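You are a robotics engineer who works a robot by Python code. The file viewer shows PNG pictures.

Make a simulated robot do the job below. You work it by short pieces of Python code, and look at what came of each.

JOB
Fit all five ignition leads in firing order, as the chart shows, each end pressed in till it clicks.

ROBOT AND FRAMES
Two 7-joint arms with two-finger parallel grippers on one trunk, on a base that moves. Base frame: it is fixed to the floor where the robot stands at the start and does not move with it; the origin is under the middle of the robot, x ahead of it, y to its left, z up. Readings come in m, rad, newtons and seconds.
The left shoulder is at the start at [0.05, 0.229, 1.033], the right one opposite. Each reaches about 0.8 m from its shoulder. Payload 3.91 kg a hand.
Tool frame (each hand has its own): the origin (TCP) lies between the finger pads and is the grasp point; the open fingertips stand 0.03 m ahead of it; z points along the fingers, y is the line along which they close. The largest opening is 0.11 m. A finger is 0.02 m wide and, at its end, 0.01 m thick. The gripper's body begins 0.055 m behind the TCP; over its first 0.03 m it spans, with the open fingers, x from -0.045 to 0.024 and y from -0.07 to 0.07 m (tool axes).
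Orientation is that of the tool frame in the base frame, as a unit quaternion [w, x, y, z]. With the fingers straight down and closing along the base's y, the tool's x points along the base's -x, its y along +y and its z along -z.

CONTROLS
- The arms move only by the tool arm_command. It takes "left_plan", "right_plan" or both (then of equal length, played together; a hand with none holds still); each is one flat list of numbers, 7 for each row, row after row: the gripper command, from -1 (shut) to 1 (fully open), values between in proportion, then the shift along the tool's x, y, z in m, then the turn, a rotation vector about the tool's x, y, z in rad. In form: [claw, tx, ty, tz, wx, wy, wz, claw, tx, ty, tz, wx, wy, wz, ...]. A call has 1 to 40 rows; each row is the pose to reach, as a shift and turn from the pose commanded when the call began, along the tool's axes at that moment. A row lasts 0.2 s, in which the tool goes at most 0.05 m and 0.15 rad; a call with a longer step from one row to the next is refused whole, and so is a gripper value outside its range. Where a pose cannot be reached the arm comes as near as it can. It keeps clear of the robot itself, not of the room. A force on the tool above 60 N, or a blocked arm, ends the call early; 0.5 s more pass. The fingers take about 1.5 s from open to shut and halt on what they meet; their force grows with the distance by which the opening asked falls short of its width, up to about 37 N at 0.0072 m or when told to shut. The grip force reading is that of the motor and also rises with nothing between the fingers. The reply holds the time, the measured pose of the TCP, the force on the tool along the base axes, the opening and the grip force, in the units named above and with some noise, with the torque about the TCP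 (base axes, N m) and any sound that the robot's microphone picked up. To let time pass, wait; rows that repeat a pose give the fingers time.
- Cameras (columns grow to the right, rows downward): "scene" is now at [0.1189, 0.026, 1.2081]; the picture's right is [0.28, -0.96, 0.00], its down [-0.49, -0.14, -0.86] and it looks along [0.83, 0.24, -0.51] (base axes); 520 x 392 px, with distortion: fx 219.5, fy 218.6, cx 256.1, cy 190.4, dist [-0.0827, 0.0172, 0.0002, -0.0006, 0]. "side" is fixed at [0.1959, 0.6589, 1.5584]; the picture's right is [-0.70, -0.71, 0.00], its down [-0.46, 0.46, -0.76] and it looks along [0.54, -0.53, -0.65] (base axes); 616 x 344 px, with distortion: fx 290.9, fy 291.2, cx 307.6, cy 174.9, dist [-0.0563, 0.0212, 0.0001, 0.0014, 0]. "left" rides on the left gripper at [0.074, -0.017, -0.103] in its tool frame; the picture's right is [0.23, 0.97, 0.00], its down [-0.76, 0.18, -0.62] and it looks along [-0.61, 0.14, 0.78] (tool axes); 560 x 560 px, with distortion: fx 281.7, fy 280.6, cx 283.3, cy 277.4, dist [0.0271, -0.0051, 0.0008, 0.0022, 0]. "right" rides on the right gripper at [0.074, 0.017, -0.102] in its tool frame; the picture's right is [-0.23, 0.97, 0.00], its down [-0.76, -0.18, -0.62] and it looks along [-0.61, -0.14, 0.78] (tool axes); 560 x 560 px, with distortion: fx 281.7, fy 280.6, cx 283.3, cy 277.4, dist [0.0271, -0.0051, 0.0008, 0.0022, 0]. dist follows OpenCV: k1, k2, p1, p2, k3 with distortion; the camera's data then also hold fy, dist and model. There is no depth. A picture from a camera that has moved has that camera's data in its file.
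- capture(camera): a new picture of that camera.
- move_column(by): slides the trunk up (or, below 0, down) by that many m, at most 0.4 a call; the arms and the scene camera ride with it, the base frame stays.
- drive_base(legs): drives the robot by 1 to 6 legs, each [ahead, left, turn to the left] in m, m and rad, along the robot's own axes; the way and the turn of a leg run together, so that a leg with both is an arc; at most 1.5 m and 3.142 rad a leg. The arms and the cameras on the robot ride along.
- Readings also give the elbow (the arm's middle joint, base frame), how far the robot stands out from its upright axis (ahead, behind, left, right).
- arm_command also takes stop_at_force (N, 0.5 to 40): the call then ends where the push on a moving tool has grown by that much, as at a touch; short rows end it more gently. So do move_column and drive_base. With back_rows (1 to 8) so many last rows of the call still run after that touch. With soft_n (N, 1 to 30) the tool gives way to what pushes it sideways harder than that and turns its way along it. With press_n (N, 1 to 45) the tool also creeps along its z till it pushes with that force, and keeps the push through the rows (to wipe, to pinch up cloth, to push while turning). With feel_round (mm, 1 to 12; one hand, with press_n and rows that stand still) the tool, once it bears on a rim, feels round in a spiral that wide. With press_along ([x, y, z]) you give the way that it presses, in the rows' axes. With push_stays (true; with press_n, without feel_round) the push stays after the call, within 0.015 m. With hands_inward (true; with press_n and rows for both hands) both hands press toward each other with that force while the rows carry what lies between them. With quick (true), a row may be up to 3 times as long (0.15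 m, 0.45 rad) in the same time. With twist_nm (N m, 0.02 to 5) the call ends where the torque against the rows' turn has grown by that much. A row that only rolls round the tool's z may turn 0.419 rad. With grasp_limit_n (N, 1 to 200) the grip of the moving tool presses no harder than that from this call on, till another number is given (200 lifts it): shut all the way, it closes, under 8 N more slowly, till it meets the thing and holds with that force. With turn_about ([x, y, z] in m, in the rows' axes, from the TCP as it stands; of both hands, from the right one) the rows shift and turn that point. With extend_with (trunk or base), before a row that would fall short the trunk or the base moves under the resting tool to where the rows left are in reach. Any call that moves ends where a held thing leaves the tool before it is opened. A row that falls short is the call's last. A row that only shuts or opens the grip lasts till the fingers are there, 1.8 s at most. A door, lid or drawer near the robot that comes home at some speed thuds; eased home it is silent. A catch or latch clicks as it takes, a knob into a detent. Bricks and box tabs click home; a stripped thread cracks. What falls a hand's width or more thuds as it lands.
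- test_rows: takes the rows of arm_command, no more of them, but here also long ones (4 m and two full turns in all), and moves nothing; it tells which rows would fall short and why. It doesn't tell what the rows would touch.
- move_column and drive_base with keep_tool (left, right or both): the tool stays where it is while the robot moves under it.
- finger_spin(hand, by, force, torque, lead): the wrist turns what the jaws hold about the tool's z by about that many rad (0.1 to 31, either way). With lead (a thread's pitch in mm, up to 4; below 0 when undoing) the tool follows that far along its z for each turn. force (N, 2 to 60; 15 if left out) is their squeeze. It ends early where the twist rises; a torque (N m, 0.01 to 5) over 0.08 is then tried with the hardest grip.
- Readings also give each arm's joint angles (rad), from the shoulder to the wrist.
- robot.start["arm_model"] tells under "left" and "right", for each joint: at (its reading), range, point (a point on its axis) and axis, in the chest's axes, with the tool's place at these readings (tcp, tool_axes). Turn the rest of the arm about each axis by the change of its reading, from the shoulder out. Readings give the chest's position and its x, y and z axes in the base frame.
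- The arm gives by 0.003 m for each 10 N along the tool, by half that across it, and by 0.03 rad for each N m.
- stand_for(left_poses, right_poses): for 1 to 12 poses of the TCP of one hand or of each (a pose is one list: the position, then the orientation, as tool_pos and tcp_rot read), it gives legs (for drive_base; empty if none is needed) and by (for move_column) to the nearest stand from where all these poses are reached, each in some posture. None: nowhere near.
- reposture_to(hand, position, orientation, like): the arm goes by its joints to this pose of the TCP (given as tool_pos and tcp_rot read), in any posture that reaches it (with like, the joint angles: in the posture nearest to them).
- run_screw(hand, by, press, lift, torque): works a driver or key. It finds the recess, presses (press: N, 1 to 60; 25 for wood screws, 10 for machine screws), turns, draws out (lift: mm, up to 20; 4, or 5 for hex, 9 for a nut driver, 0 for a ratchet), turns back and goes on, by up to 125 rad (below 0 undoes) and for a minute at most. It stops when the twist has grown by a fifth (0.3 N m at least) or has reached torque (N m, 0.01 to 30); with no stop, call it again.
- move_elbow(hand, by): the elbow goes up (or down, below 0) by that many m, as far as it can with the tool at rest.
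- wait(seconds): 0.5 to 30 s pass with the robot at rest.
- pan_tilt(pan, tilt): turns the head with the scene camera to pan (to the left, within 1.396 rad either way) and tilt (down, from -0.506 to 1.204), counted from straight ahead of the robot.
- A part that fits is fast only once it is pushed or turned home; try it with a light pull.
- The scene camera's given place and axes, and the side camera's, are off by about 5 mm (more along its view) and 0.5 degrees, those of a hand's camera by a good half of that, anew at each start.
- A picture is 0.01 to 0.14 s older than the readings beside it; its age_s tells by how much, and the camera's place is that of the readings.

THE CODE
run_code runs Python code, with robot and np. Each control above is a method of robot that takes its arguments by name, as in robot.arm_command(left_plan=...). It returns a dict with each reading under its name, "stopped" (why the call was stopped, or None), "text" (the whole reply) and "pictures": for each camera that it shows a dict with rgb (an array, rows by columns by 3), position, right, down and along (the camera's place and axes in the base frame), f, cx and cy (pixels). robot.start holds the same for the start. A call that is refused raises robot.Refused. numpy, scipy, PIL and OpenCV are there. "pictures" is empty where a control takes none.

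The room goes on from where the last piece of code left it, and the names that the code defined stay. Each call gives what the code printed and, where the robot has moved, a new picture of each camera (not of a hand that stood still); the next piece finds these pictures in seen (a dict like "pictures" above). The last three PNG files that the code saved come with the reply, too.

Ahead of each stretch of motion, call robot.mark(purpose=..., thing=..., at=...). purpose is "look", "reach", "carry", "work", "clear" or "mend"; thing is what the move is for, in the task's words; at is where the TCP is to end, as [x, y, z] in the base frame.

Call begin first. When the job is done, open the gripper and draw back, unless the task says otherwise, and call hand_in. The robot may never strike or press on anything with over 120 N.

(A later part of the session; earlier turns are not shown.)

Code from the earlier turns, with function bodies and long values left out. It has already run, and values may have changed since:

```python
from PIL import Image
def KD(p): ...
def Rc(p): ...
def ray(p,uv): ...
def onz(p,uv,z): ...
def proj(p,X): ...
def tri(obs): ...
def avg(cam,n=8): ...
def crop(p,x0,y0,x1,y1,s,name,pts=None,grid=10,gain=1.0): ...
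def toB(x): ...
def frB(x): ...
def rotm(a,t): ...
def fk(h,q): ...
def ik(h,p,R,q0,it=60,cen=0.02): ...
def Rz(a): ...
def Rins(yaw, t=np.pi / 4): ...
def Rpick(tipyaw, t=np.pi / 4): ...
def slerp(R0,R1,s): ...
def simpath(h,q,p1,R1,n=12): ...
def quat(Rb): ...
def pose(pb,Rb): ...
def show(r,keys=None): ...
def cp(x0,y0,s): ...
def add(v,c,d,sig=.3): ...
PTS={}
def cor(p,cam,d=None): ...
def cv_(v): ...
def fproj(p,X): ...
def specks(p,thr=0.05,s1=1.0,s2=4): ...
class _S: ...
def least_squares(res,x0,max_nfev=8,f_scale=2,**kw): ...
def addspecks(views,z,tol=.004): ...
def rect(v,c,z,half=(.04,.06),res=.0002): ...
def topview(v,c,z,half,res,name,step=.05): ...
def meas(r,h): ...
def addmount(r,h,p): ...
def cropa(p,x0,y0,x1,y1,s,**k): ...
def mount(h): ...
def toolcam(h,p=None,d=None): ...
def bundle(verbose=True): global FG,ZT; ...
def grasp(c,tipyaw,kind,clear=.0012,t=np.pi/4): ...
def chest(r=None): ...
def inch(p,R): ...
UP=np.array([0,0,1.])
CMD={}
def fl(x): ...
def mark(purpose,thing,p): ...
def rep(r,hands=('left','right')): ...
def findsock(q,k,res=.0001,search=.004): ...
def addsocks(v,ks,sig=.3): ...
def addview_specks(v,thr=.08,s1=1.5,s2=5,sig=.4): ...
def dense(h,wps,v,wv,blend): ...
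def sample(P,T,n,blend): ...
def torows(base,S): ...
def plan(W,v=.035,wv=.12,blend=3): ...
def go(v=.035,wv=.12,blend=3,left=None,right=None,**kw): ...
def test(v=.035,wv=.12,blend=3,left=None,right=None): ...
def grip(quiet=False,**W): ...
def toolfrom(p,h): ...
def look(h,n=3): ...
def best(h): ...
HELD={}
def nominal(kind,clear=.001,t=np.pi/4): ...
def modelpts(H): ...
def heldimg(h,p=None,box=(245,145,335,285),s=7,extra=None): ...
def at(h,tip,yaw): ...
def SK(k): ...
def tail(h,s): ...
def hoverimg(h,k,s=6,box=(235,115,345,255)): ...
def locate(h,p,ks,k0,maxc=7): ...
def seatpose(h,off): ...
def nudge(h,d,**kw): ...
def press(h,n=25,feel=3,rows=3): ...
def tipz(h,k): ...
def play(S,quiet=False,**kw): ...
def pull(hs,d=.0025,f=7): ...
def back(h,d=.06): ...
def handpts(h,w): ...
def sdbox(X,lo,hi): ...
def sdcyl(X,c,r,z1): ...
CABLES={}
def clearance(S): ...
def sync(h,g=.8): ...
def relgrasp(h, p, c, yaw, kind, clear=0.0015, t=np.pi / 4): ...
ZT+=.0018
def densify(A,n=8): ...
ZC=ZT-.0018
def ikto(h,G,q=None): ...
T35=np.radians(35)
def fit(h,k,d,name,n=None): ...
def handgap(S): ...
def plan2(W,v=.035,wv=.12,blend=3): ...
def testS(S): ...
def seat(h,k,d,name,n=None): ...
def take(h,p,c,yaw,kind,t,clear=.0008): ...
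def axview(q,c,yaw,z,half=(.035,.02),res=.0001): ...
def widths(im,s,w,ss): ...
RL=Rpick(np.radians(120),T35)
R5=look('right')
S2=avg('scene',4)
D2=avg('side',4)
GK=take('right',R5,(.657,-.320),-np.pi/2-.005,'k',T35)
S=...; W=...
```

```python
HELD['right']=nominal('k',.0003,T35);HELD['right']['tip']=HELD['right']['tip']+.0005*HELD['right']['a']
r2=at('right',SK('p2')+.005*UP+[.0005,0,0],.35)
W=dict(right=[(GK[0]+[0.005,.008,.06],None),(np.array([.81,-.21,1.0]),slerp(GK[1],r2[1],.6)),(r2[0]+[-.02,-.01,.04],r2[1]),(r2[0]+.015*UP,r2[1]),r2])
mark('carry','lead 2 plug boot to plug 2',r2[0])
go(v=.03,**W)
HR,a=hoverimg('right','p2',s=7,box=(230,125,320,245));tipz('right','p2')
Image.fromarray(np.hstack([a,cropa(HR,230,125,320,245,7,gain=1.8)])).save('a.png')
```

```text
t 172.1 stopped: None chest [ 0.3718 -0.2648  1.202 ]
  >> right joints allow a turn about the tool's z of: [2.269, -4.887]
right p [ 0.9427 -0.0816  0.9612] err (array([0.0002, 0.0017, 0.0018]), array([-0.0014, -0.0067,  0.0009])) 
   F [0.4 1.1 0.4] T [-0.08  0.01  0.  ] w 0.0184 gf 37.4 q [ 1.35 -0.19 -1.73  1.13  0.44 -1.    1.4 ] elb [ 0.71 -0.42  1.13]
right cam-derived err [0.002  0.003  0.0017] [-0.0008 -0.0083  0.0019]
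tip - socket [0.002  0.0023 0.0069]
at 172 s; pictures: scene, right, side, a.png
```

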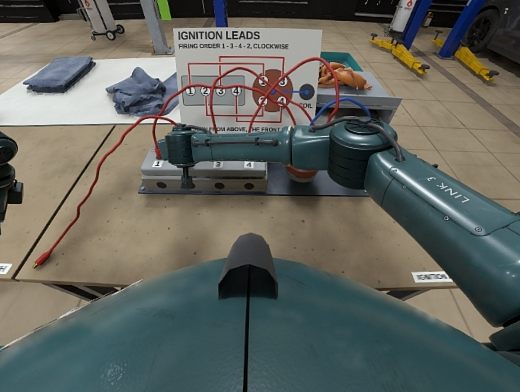

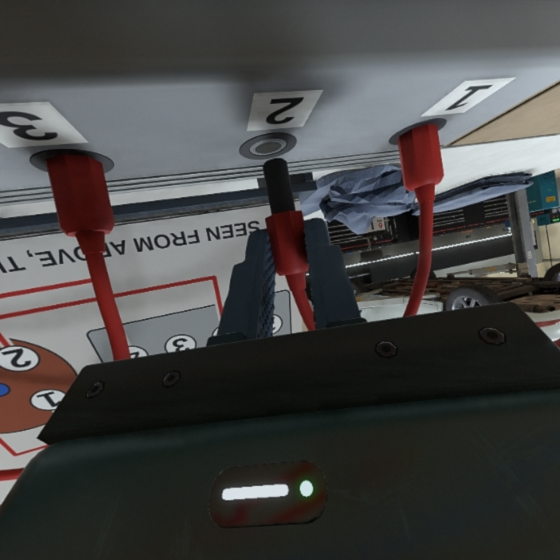

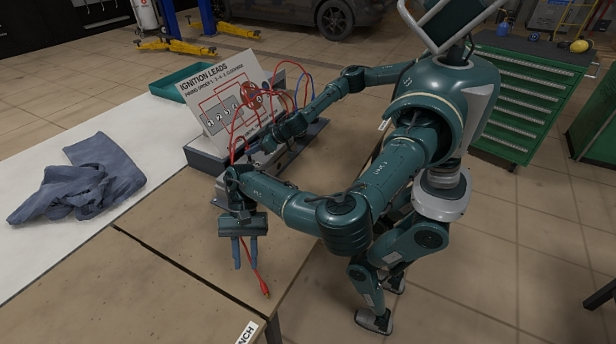

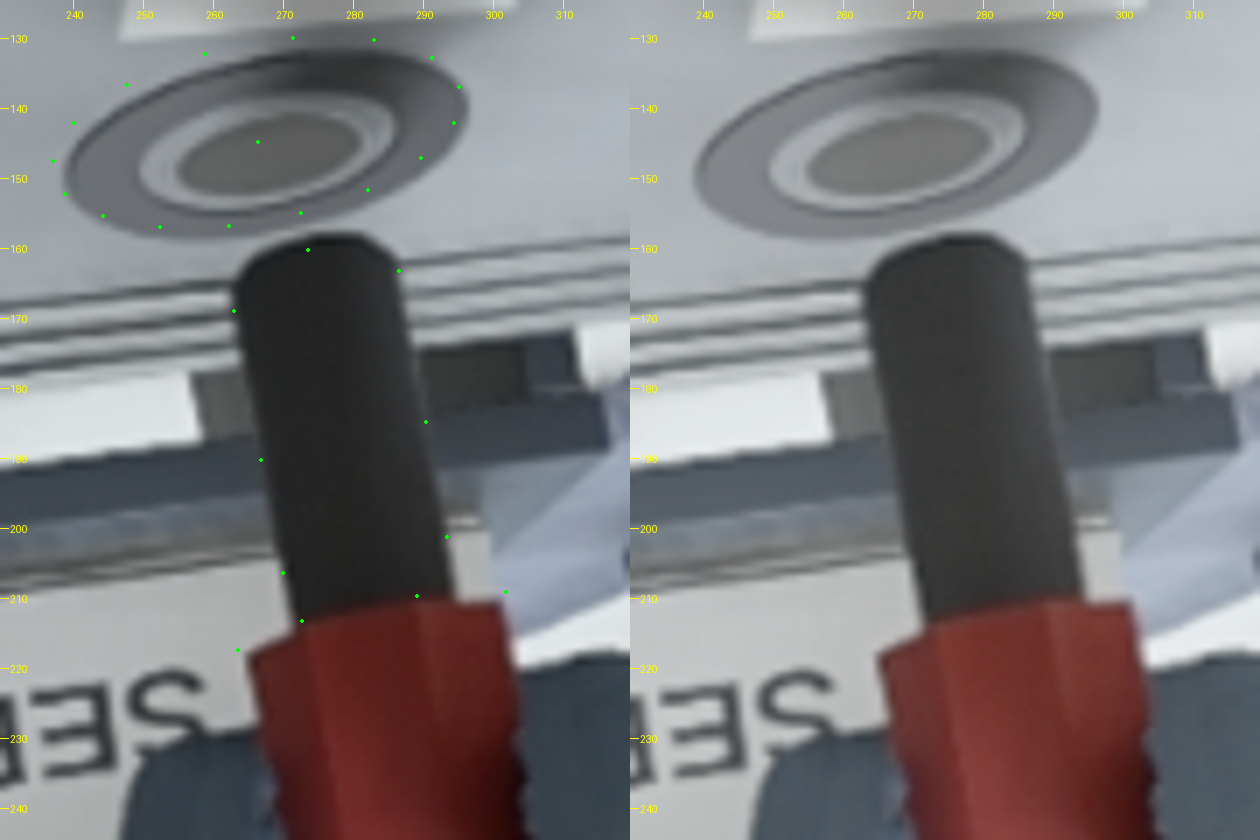

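```python
ok=seat('right','p2',[-.0008,-.0019,-.004],'lead 2 boot on plug 2')
if ok:
    mark('work','light pull on lead 2 at plug 2',CMD['right'][0]+.004*UP)
    pull(['right'],d=.005,f=11);tipz('right','p2')
HR,b=hoverimg('right','p2',s=7,box=(235,145,325,255));Image.fromarray(b).save('a.png')
S2=avg('scene',4);D2=avg('side',4);L5=look('left')
Image.fromarray(np.hstack([topview(cor(p,n),(.68,.28),ZC+.008,(.07,.05),.0002,None,.01) for p,n in((S2,'scene'),(D2,'side'),(L5,'left'))])).save('b.png')
```

```text
t 177.6 stopped: stopped in row 3 (right hand): it sank and bears again, or is held from two sides; the commanded pose is now the measured one chest [ 0.3699 -0.2643  1.202 ]
  >> right joints allow a turn about the tool's z of: [2.269, -4.887]
  >> the right tool went since the first touch: [-0.0011, -0.0008, -0.0163]
  >> heard: snap
  >> stopped in row 3 (right hand): it sank and bears again, or is held from two sides; the commanded pose is now the measured one
right p [ 0.9393 -0.0834  0.925 ] err (array([-0.0024,  0.0018, -0.0304]), array([ 0.0128, -0.0431,  0.0015])) 
   F [-0.6  0.2  4. ] T [-0.05  0.26  0.02] w 0.0184 gf 37.4 q [ 1.26 -0.19 -1.76  1.1   0.3  -0.96  1.48] elb [ 0.7  -0.42  1.11]
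tip - socket [ 0.0006  0.0004 -0.0283]
t 178.4 stopped: None chest [ 0.3712 -0.2668  1.203 ]
  >> right joints allow a turn about the tool's z of: [2.269, -4.887]
right p [ 0.9397 -0.0832  0.9252] err (array([-0.0004,  0.0004, -0.005 ]), array([-0.0047,  0.0064, -0.0015])) 
   F [-3.5 -1.1 -4.9] T [-0.19  0.36 -0.04] w 0.0184 gf 36.9 q [ 1.26 -0.19 -1.76  1.1   0.3  -0.96  1.47] elb [ 0.7  -0.42  1.11]
tip - socket [ 0.0003  0.0001 -0.0274]
right cam-derived err [ 0.0006 -0.0004 -0.003 ] [-0.004   0.0075 -0.0006]
left cam-derived err [ 0.0002 -0.0008 -0.0004] [0.0009 0.0018 0.0002]
at 178 s; pictures: scene, right, side, a.png, b.png
```

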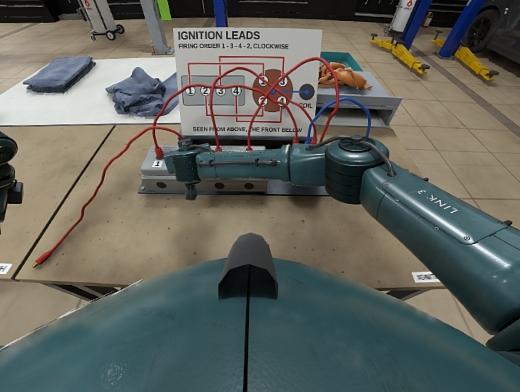

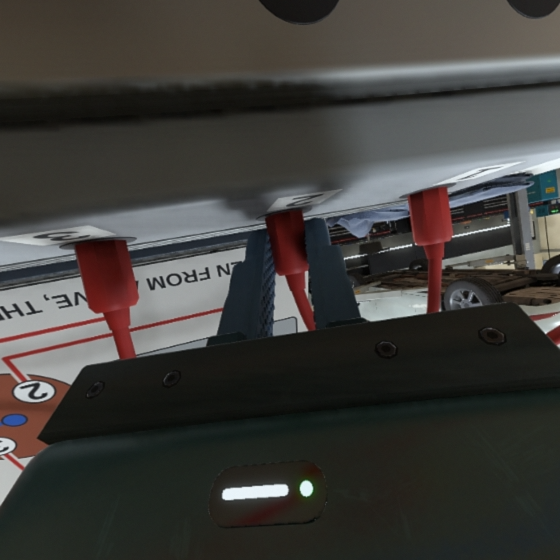

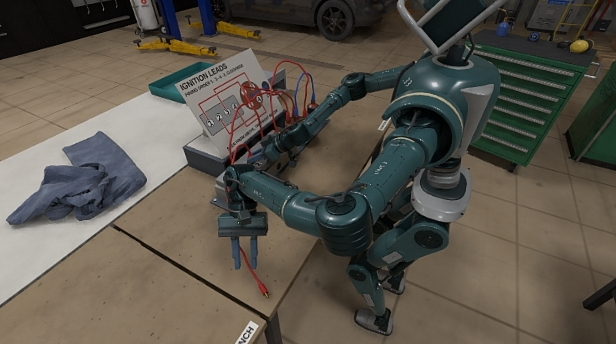

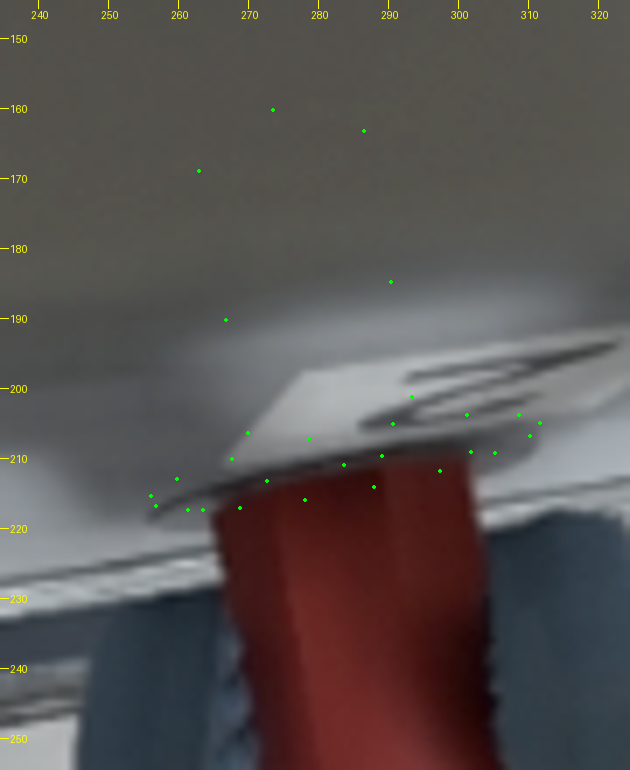

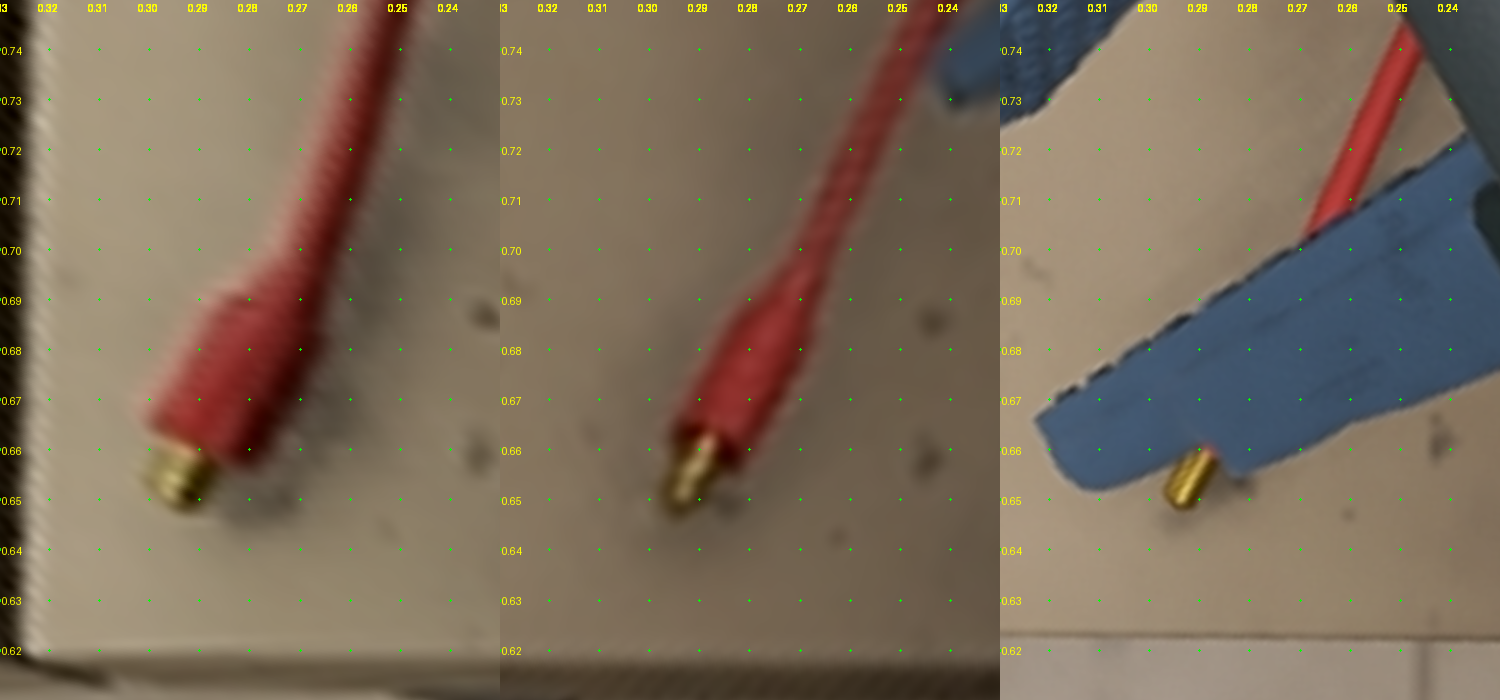

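```python
mark('clear','lead 2 at plug 2',back('right')[0])
grip(right=.031,quiet=True)
GB=grasp((.6727,.2807),np.radians(149),'b',.0008,T35)
W=dict(right=[back('right',.08),(np.array([.79,-.35,1.0]),Rins(.35),.11),(np.array([.77,-.66,1.0]),Rins(.3))],left=[(GB[0]+.08*UP,GB[1],.028),(GB[0]+.03*UP,GB[1])])
S=plan(W);clearance(S);handgap(S);testS(S)
```

```text
right 22 {'block': (0.0145, 0, (0.01, 0.026, 0.03)), 'bootp2': (0.0044, 0, (-0.01, -0.016, 0.025))}
left 22 {}
gap [0.223 0.221 0.221 0.231 0.249 0.275 0.304 0.332 0.362 0.392 0.424 0.459 0.493 0.529 0.563 0.598 0.632 0.666 0.699 0.727 0.744 0.75 ]
every row is in reach
at 179 s; pictures: scene, right, side
```

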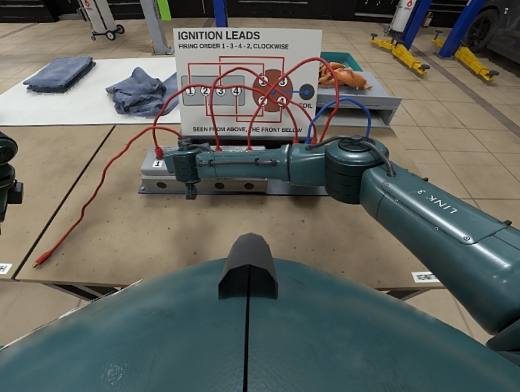

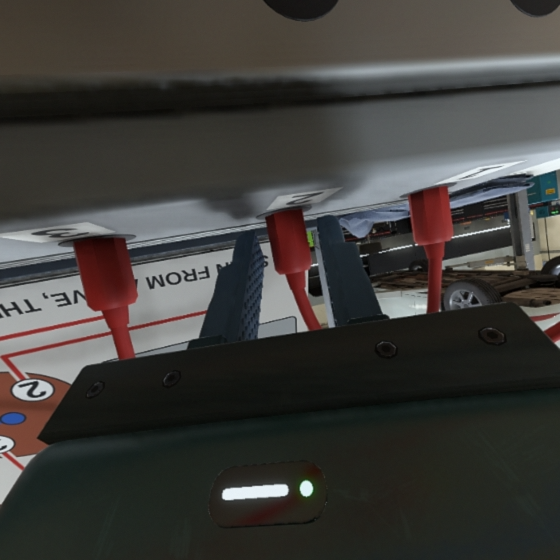

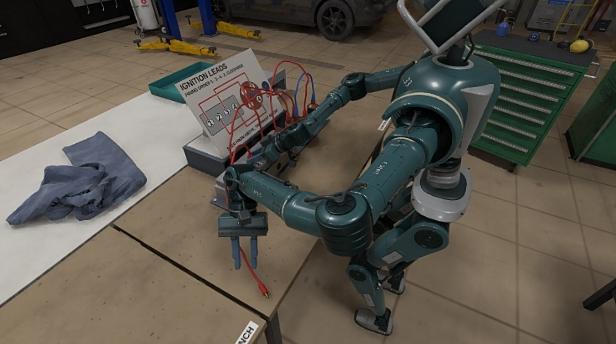

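```python
mark('reach','cap end of lead 2',GB[0])
play(S);sync('left');sync('right')
L5=look('left',6);S2=avg('scene',4);D2=avg('side',4)
yaw=np.radians(149);c=(.6727,.2807)
ims=[axview(cor(L5,'left'),c,yaw,ZT+.008)[0]]+[axview(cor(p,n),c,yaw,ZC+.008)[0] for p,n in((S2,'scene'),)]
Image.fromarray(np.clip(255*(np.vstack(ims)/255.)**.7,0,255).astype(np.uint8)).save('a.png')
Image.fromarray(np.hstack([cropa(S2,140,45,390,195,4),cropa(D2,200,45,340,195,4)])).save('b.png')
```

```text
t 184.2 stopped: None chest [ 0.3709 -0.2668  1.2008]
  >> left joints allow a turn about the tool's z of: [2.618, -3.316]
  >> right joints allow a turn about the tool's z of: [2.793, -3.316]
right p [ 0.7695 -0.6618  0.996 ] err (array([-0.0005, -0.0018, -0.004 ]), array([ 0.0057, -0.0083,  0.002 ])) 
   F [ 0.1 -0.3  0.5] T [0.02 0.   0.  ] w 0.1096 gf 0.1 q [ 1.42  1.81 -1.71  2.21  1.28 -0.53  0.21] elb [ 0.37 -0.8   1.21]
left p [0.6847 0.2726 0.8615] err (array([-0.0007, -0.0005,  0.0008]), array([ 0.0034,  0.0042, -0.0061])) 
   F [-0.6  0.3 -0.8] T [-0.03  0.02  0.02] w 0.0286 gf 0.1 q [ 1.13  1.29 -1.61  1.49  1.29 -1.68 -0.29] elb [0.52 0.26 1.16]
left cam-derived err [-0.0003  0.0005 -0.0006] [0.0018 0.0031 0.0001]
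at 184 s; pictures: scene, right, left, side, a.png, b.png
```

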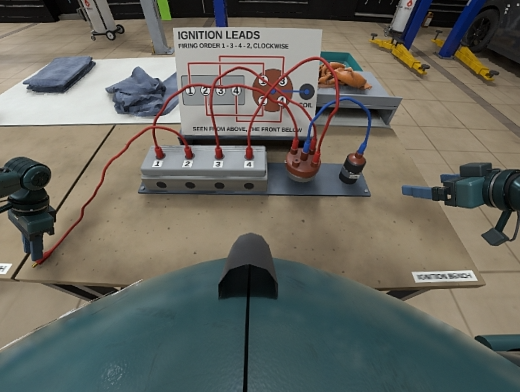

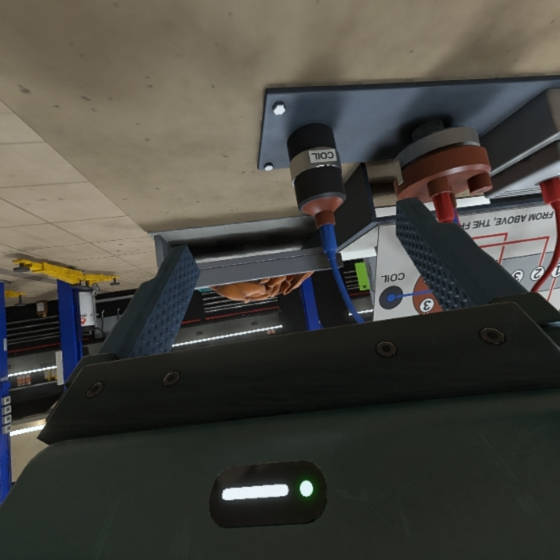

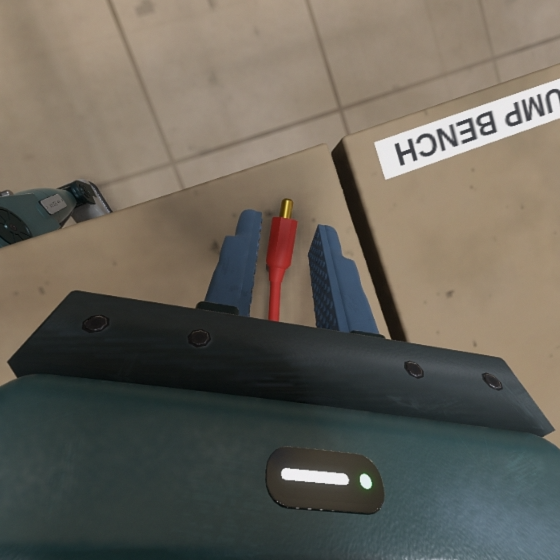

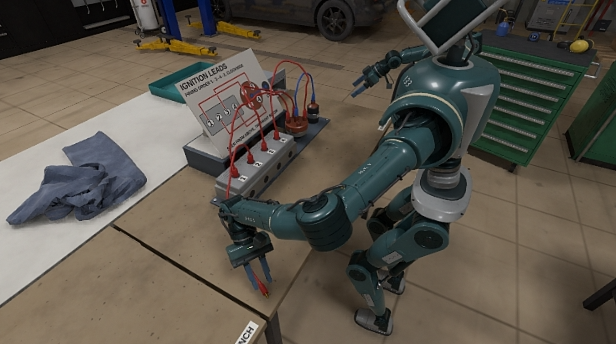

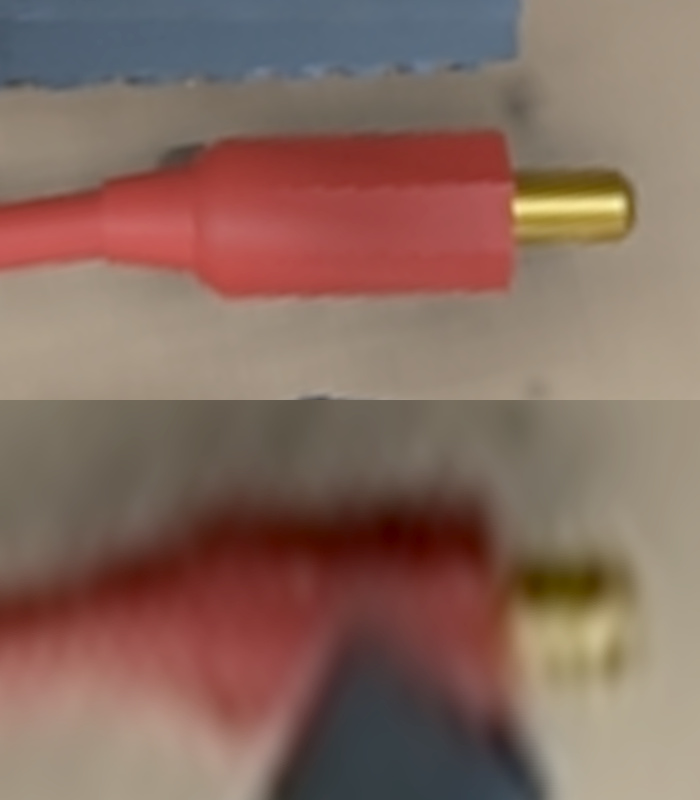

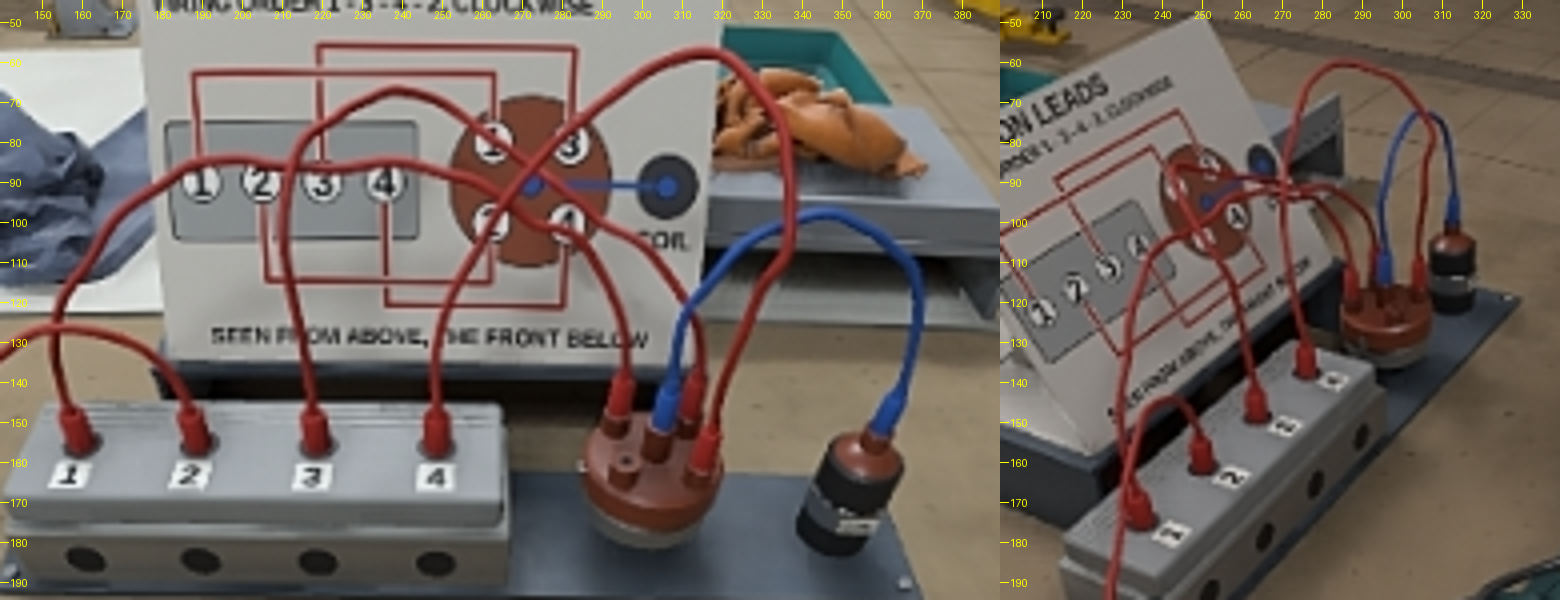

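```python
GB=take('left',L5,(.6727,.2822),np.radians(150.5),'b',T35,clear=.0003)
if GB:
    CABLES['4']=densify(np.array([[.931,-.44,.96],[.93,-.455,1.03],[.92,-.47,1.08],[.92,-.44,1.17],[.93,-.38,1.16],[.95,-.3,1.08],[.96,-.26,1.0]]))
    l2=at('left',SK('t2')+.005*UP,-.3)
    W=dict(left=[(GB[0]+[.012,-.012,.07],None),(np.array([.735,.12,1.0]),slerp(GB[1],l2[1],.35)),(np.array([.77,-.14,1.02]),slerp(GB[1],l2[1],.78)),(l2[0]+[-.035,.015,.045],l2[1]),(l2[0]+.018*UP,l2[1]),l2])
    S=plan(W,v=.03);clearance(S);testS(S)
    clearance({'left':[(l2[0]-.0172*UP,l2[1],.024)]})
```

```text
t 186.9 stopped: None chest [ 0.371  -0.2668  1.2008]
  >> left joints allow a turn about the tool's z of: [2.618, -3.316]
left p [0.6864 0.2722 0.8315] err (array([ 0.0006, -0.0021,  0.0013]), array([ 0.0026, -0.0009, -0.0012])) 
   F [-0.7  0.3  0.7] T [ 0.01 -0.03  0.04] w 0.0147 gf 37.3 q [ 1.07  1.24 -1.62  1.41  1.3  -1.61 -0.27] elb [0.53 0.25 1.14]
corner clearance 0.000828507797909217
left 31 {'table': (0.0047, 0, (-0.01, 0.008, 0.03)), 'boottc': (0.0176, 30, (-0.01, -0.018, 0.03))}
every row is in reach
left 1 {'t2': (0.0041, 0, (0.01, 0.012, 0.03)), 'tc': (0.0172, 0, (-0.01, -0.022, 0.03)), 'boottc': (0.0179, 0, (-0.01, -0.022, 0.03))}
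at 187 s; pictures: scene, left, side, a.png
```

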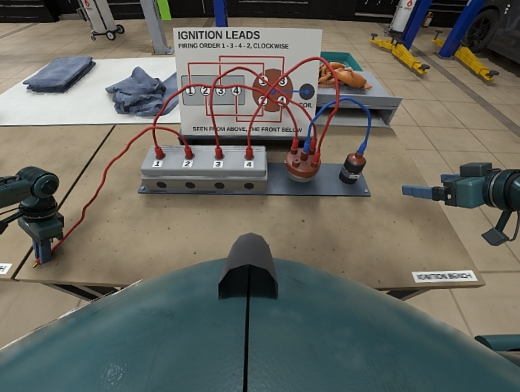

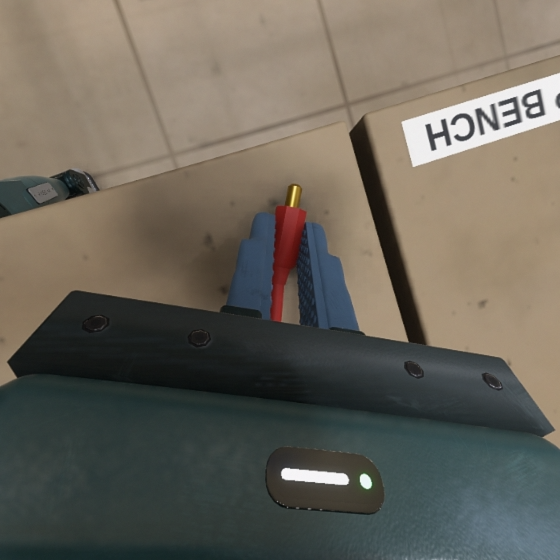

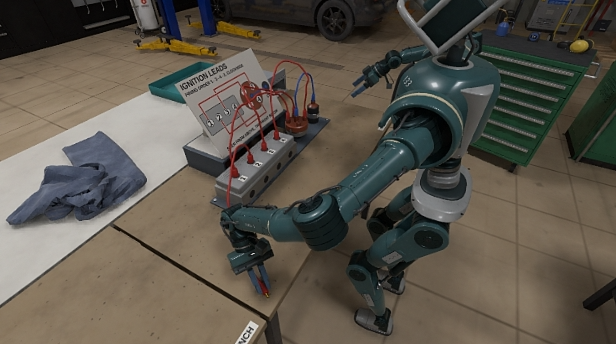

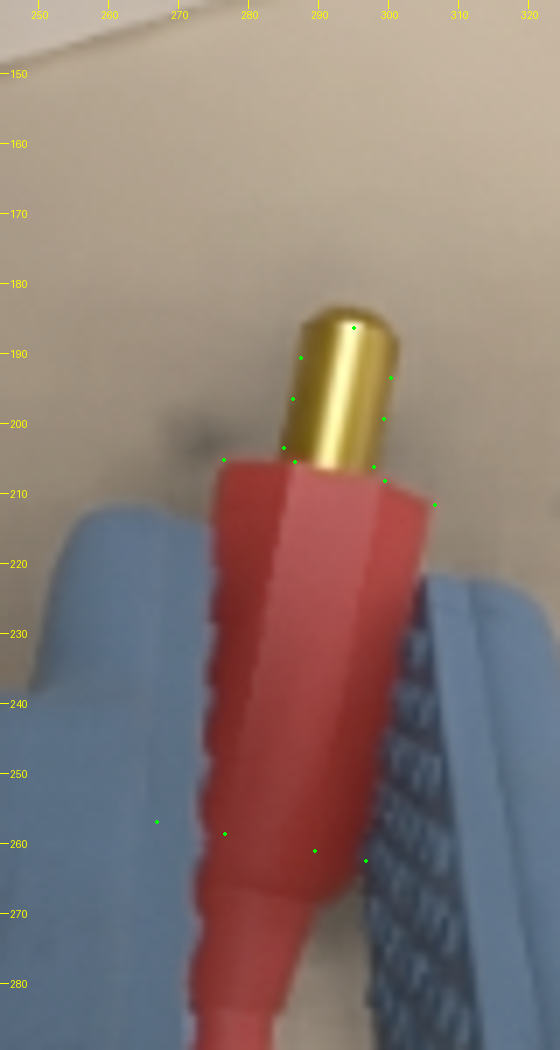

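```python
mark('carry','lead 2 pin to cap tower 2',l2[0])
play(S)
HL,a=hoverimg('left','t2',s=7,box=(250,145,340,265))
Image.fromarray(np.hstack([a,cropa(HL,250,145,340,265,7,gain=1.8)])).save('a.png')
tipz('left','t2')
HR=look('right',4);p,R=best('left');uv=fproj(cor(HR,'right'),np.array([PTS['t2'],frB(p+R@HELD['left']['tip'])]));print(uv)
crop(HR,uv[0,0]-35,uv[0,1]-25,uv[0,0]+35,uv[0,1]+45,10,'b.png',pts=uv,gain=1.6)
```

```text
t 193.5 stopped: None chest [ 0.3712 -0.2661  1.2015]
  >> left joints allow a turn about the tool's z of: [5.236, -2.443]
left p [ 0.9095 -0.3803  0.9599] err (array([-0.0001, -0.0006,  0.0029]), array([ 0.0006,  0.0022, -0.0005])) 
   F [-0.8  0.1 -0.6] T [0.   0.01 0.04] w 0.0147 gf 37.3 q [ 1.21  0.05 -1.58  1.51  0.28 -1.21  1.37] elb [ 0.71 -0.04  1.09]
left cam-derived err [-0.0004 -0.0024  0.0023] [ 0.0015  0.0035 -0.0013]
tip - socket [-0.0004 -0.0015  0.0075]
right cam-derived err [ 0.0005  0.0004 -0.0007] [ 0.0039 -0.0039  0.0008]
[[481.7896 190.5466]
 [482.5483 196.5146]]
at 194 s; pictures: scene, left, side, a.png, b.png
```

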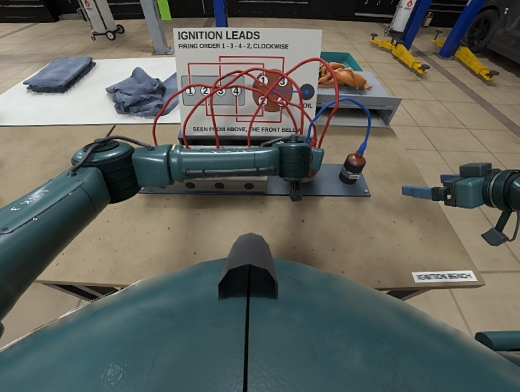

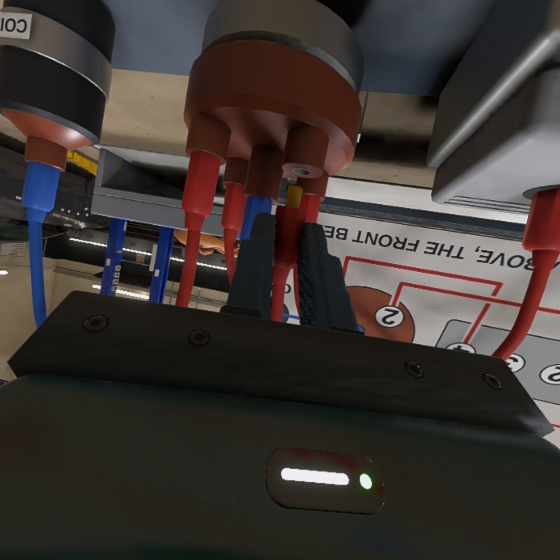

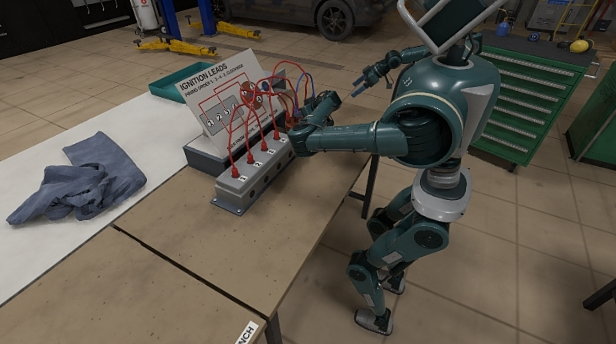

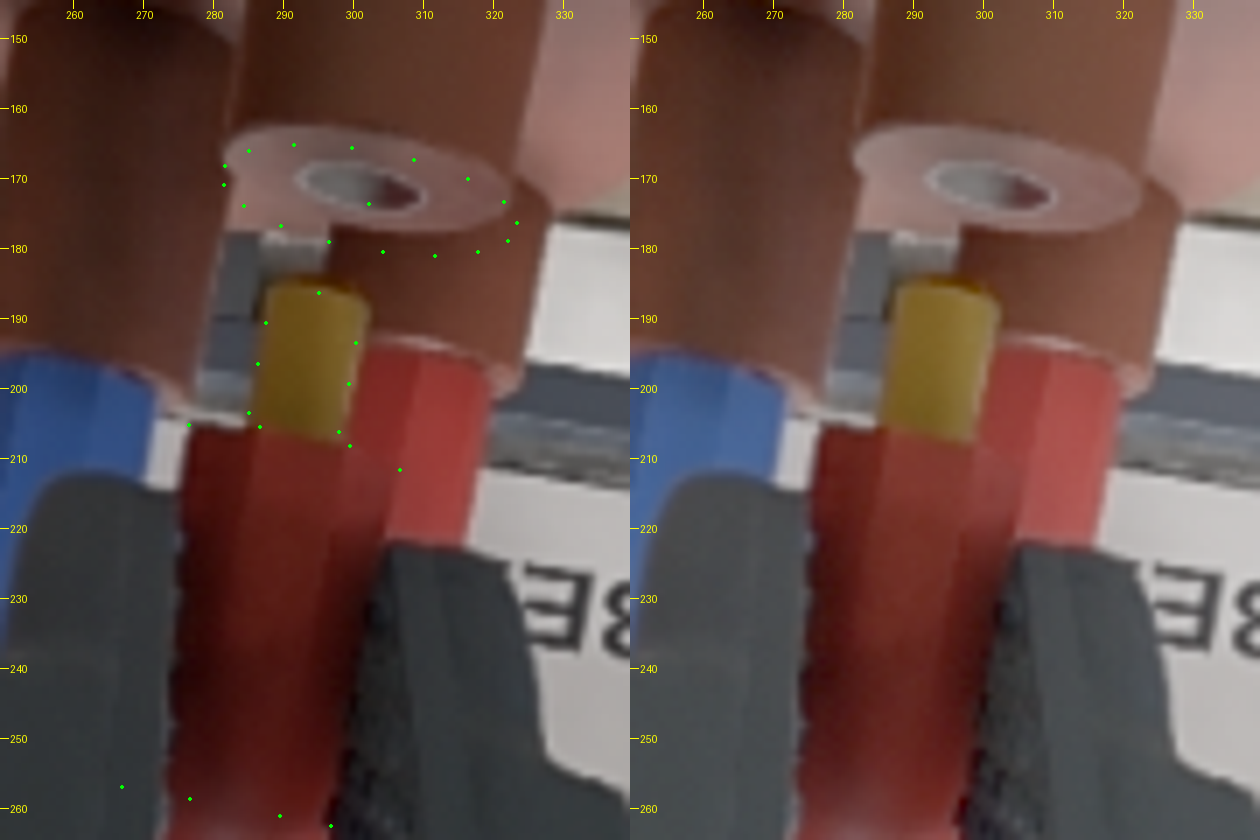

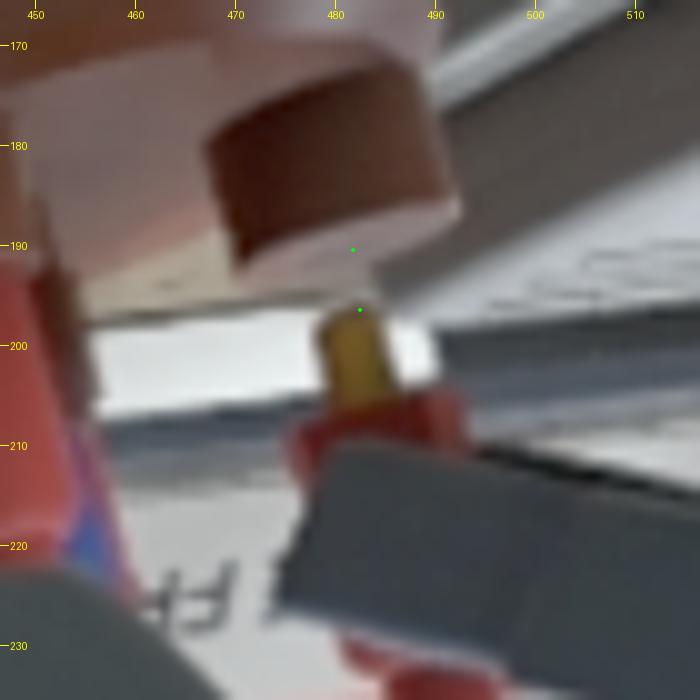

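```python
ok=seat('left','t2',[0,.0017,-.006],'lead 2 pin in cap tower 2')
if ok:
    mark('work','light pull on lead 2 at tower 2',CMD['left'][0]+.004*UP)
    pull(['left'],d=.005,f=11);tipz('left','t2')
HL=look('left',4)
crop(HL,170,130,350,270,7,'a.png',gain=1.7)
```

```text
t 197.6 stopped: stopped in row 3 (left hand): it sank and bears again, or is held from two sides; the commanded pose is now the measured one chest [ 0.3698 -0.2658  1.2013]
  >> left joints allow a turn about the tool's z of: [5.411, -2.269]
  >> the left tool went since the first touch: [-0.0016, -0.0002, -0.0093]
  >> heard: snap
  >> stopped in row 3 (left hand): it sank and bears again, or is held from two sides; the commanded pose is now the measured one
left p [ 0.9067 -0.3791  0.9388] err (array([-0.0029, -0.0011, -0.0122]), array([-0.0117, -0.0465, -0.0058])) 
   F [-3.   1.2  3.8] T [0.   0.08 0.02] w 0.0147 gf 37.2 q [ 1.15  0.06 -1.61  1.5   0.16 -1.18  1.42] elb [ 0.7  -0.04  1.07]
tip - socket [-0.0011 -0.0001 -0.0123]
t 198.6 stopped: None chest [ 0.3723 -0.2657  1.2015]
  >> left joints allow a turn about the tool's z of: [5.411, -2.269]
left p [ 0.9071 -0.3792  0.9391] err (array([ 0.0005, -0.0001, -0.0043]), array([0.001 , 0.0097, 0.0005])) 
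   F [-1.1 -0.6 -7.2] T [0.04 0.23 0.01] w 0.0146 gf 36.8 q [ 1.16  0.06 -1.61  1.5   0.18 -1.18  1.41] elb [ 0.7  -0.04  1.08]
tip - socket [-0.0011  0.0005 -0.0121]
left cam-derived err [ 0.0003  0.0011 -0.0046] [0.0023 0.0117 0.0004]
at 199 s; pictures: scene, left, side, a.png
```

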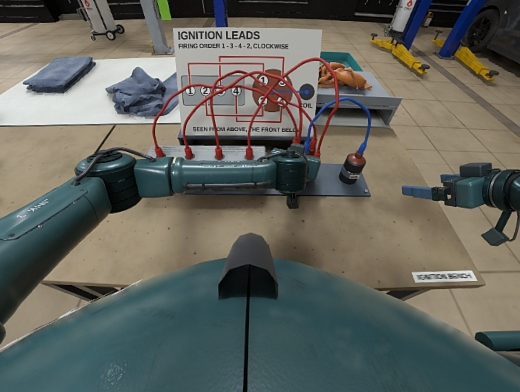

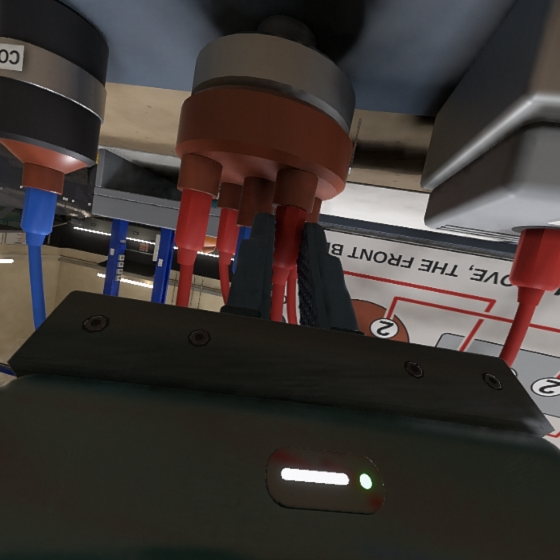

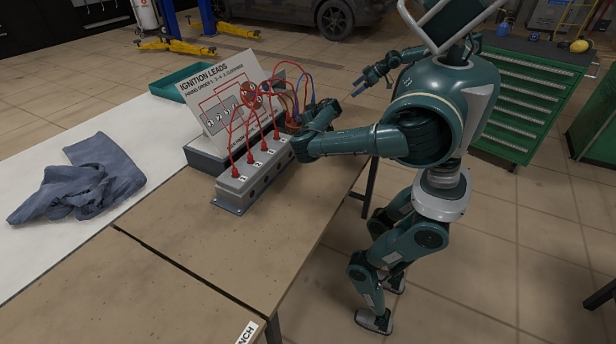

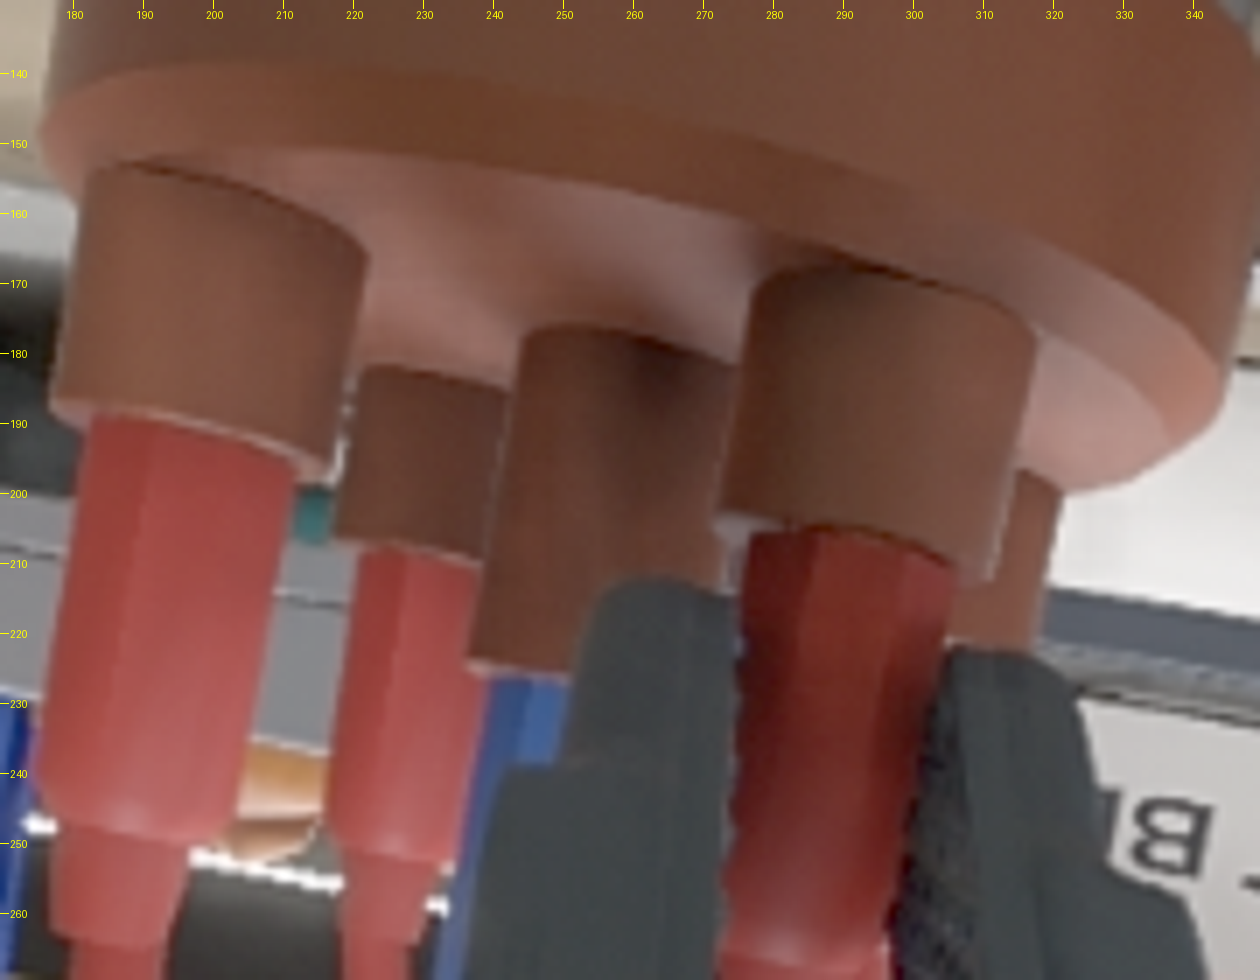

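```python
endp=np.array([.76,.05,.99])
mark('clear','lead 2 at tower 2',endp)
grip(left=.025,quiet=True)
W=dict(left=[back('left',.09),(np.array([.77,-.22,.99]),Rins(-.35,np.radians(55)),.11),(endp,Rins(-.45,np.radians(55)))])
S=plan(W);clearance(S)
t=robot.test_rows(left_plan=torows(CMD['left'],S['left']))['text'];print(t)
if 'every row' in t: play(S)
S2=avg('scene',6);D2=avg('side',6);HL=avg('left',5);HR=avg('right',5)
Image.fromarray(np.hstack([cropa(S2,135,45,385,200,4,grid=0),cropa(D2,200,50,335,205,4,grid=0)])).save('a.png')
Image.fromarray(cropa(HL,60,140,460,300,4,gain=1.5,grid=0)[::-1,::-1]).save('b.png')
Image.fromarray(cropa(HR,280,110,560,270,5,gain=1.5,grid=0)[::-1,::-1]).save('c.png')
```

```text
left 18 {'t2': (0.0124, 0, (0.01, 0.012, 0.03)), 'boott2': (0.0033, 0, (-0.01, 0.012, 0.03))}
every row is in reach
t 204.1 stopped: None chest [ 0.3707 -0.2651  1.201 ]
  >> left joints allow a turn about the tool's z of: [5.934, -2.793]
left p [0.7627 0.051  0.9921] err (array([0.0027, 0.001 , 0.0021]), array([0.0001, 0.0013, 0.0026])) 
   F [0.4 0.1 0.1] T [ 0.   -0.02 -0.05] w 0.1099 gf 0.1 q [ 1.09  1.74 -1.55  2.35  0.65 -0.3   0.74] elb [0.39 0.27 1.22]
at 204 s; pictures: scene, left, side, a.png, b.png, c.png
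```

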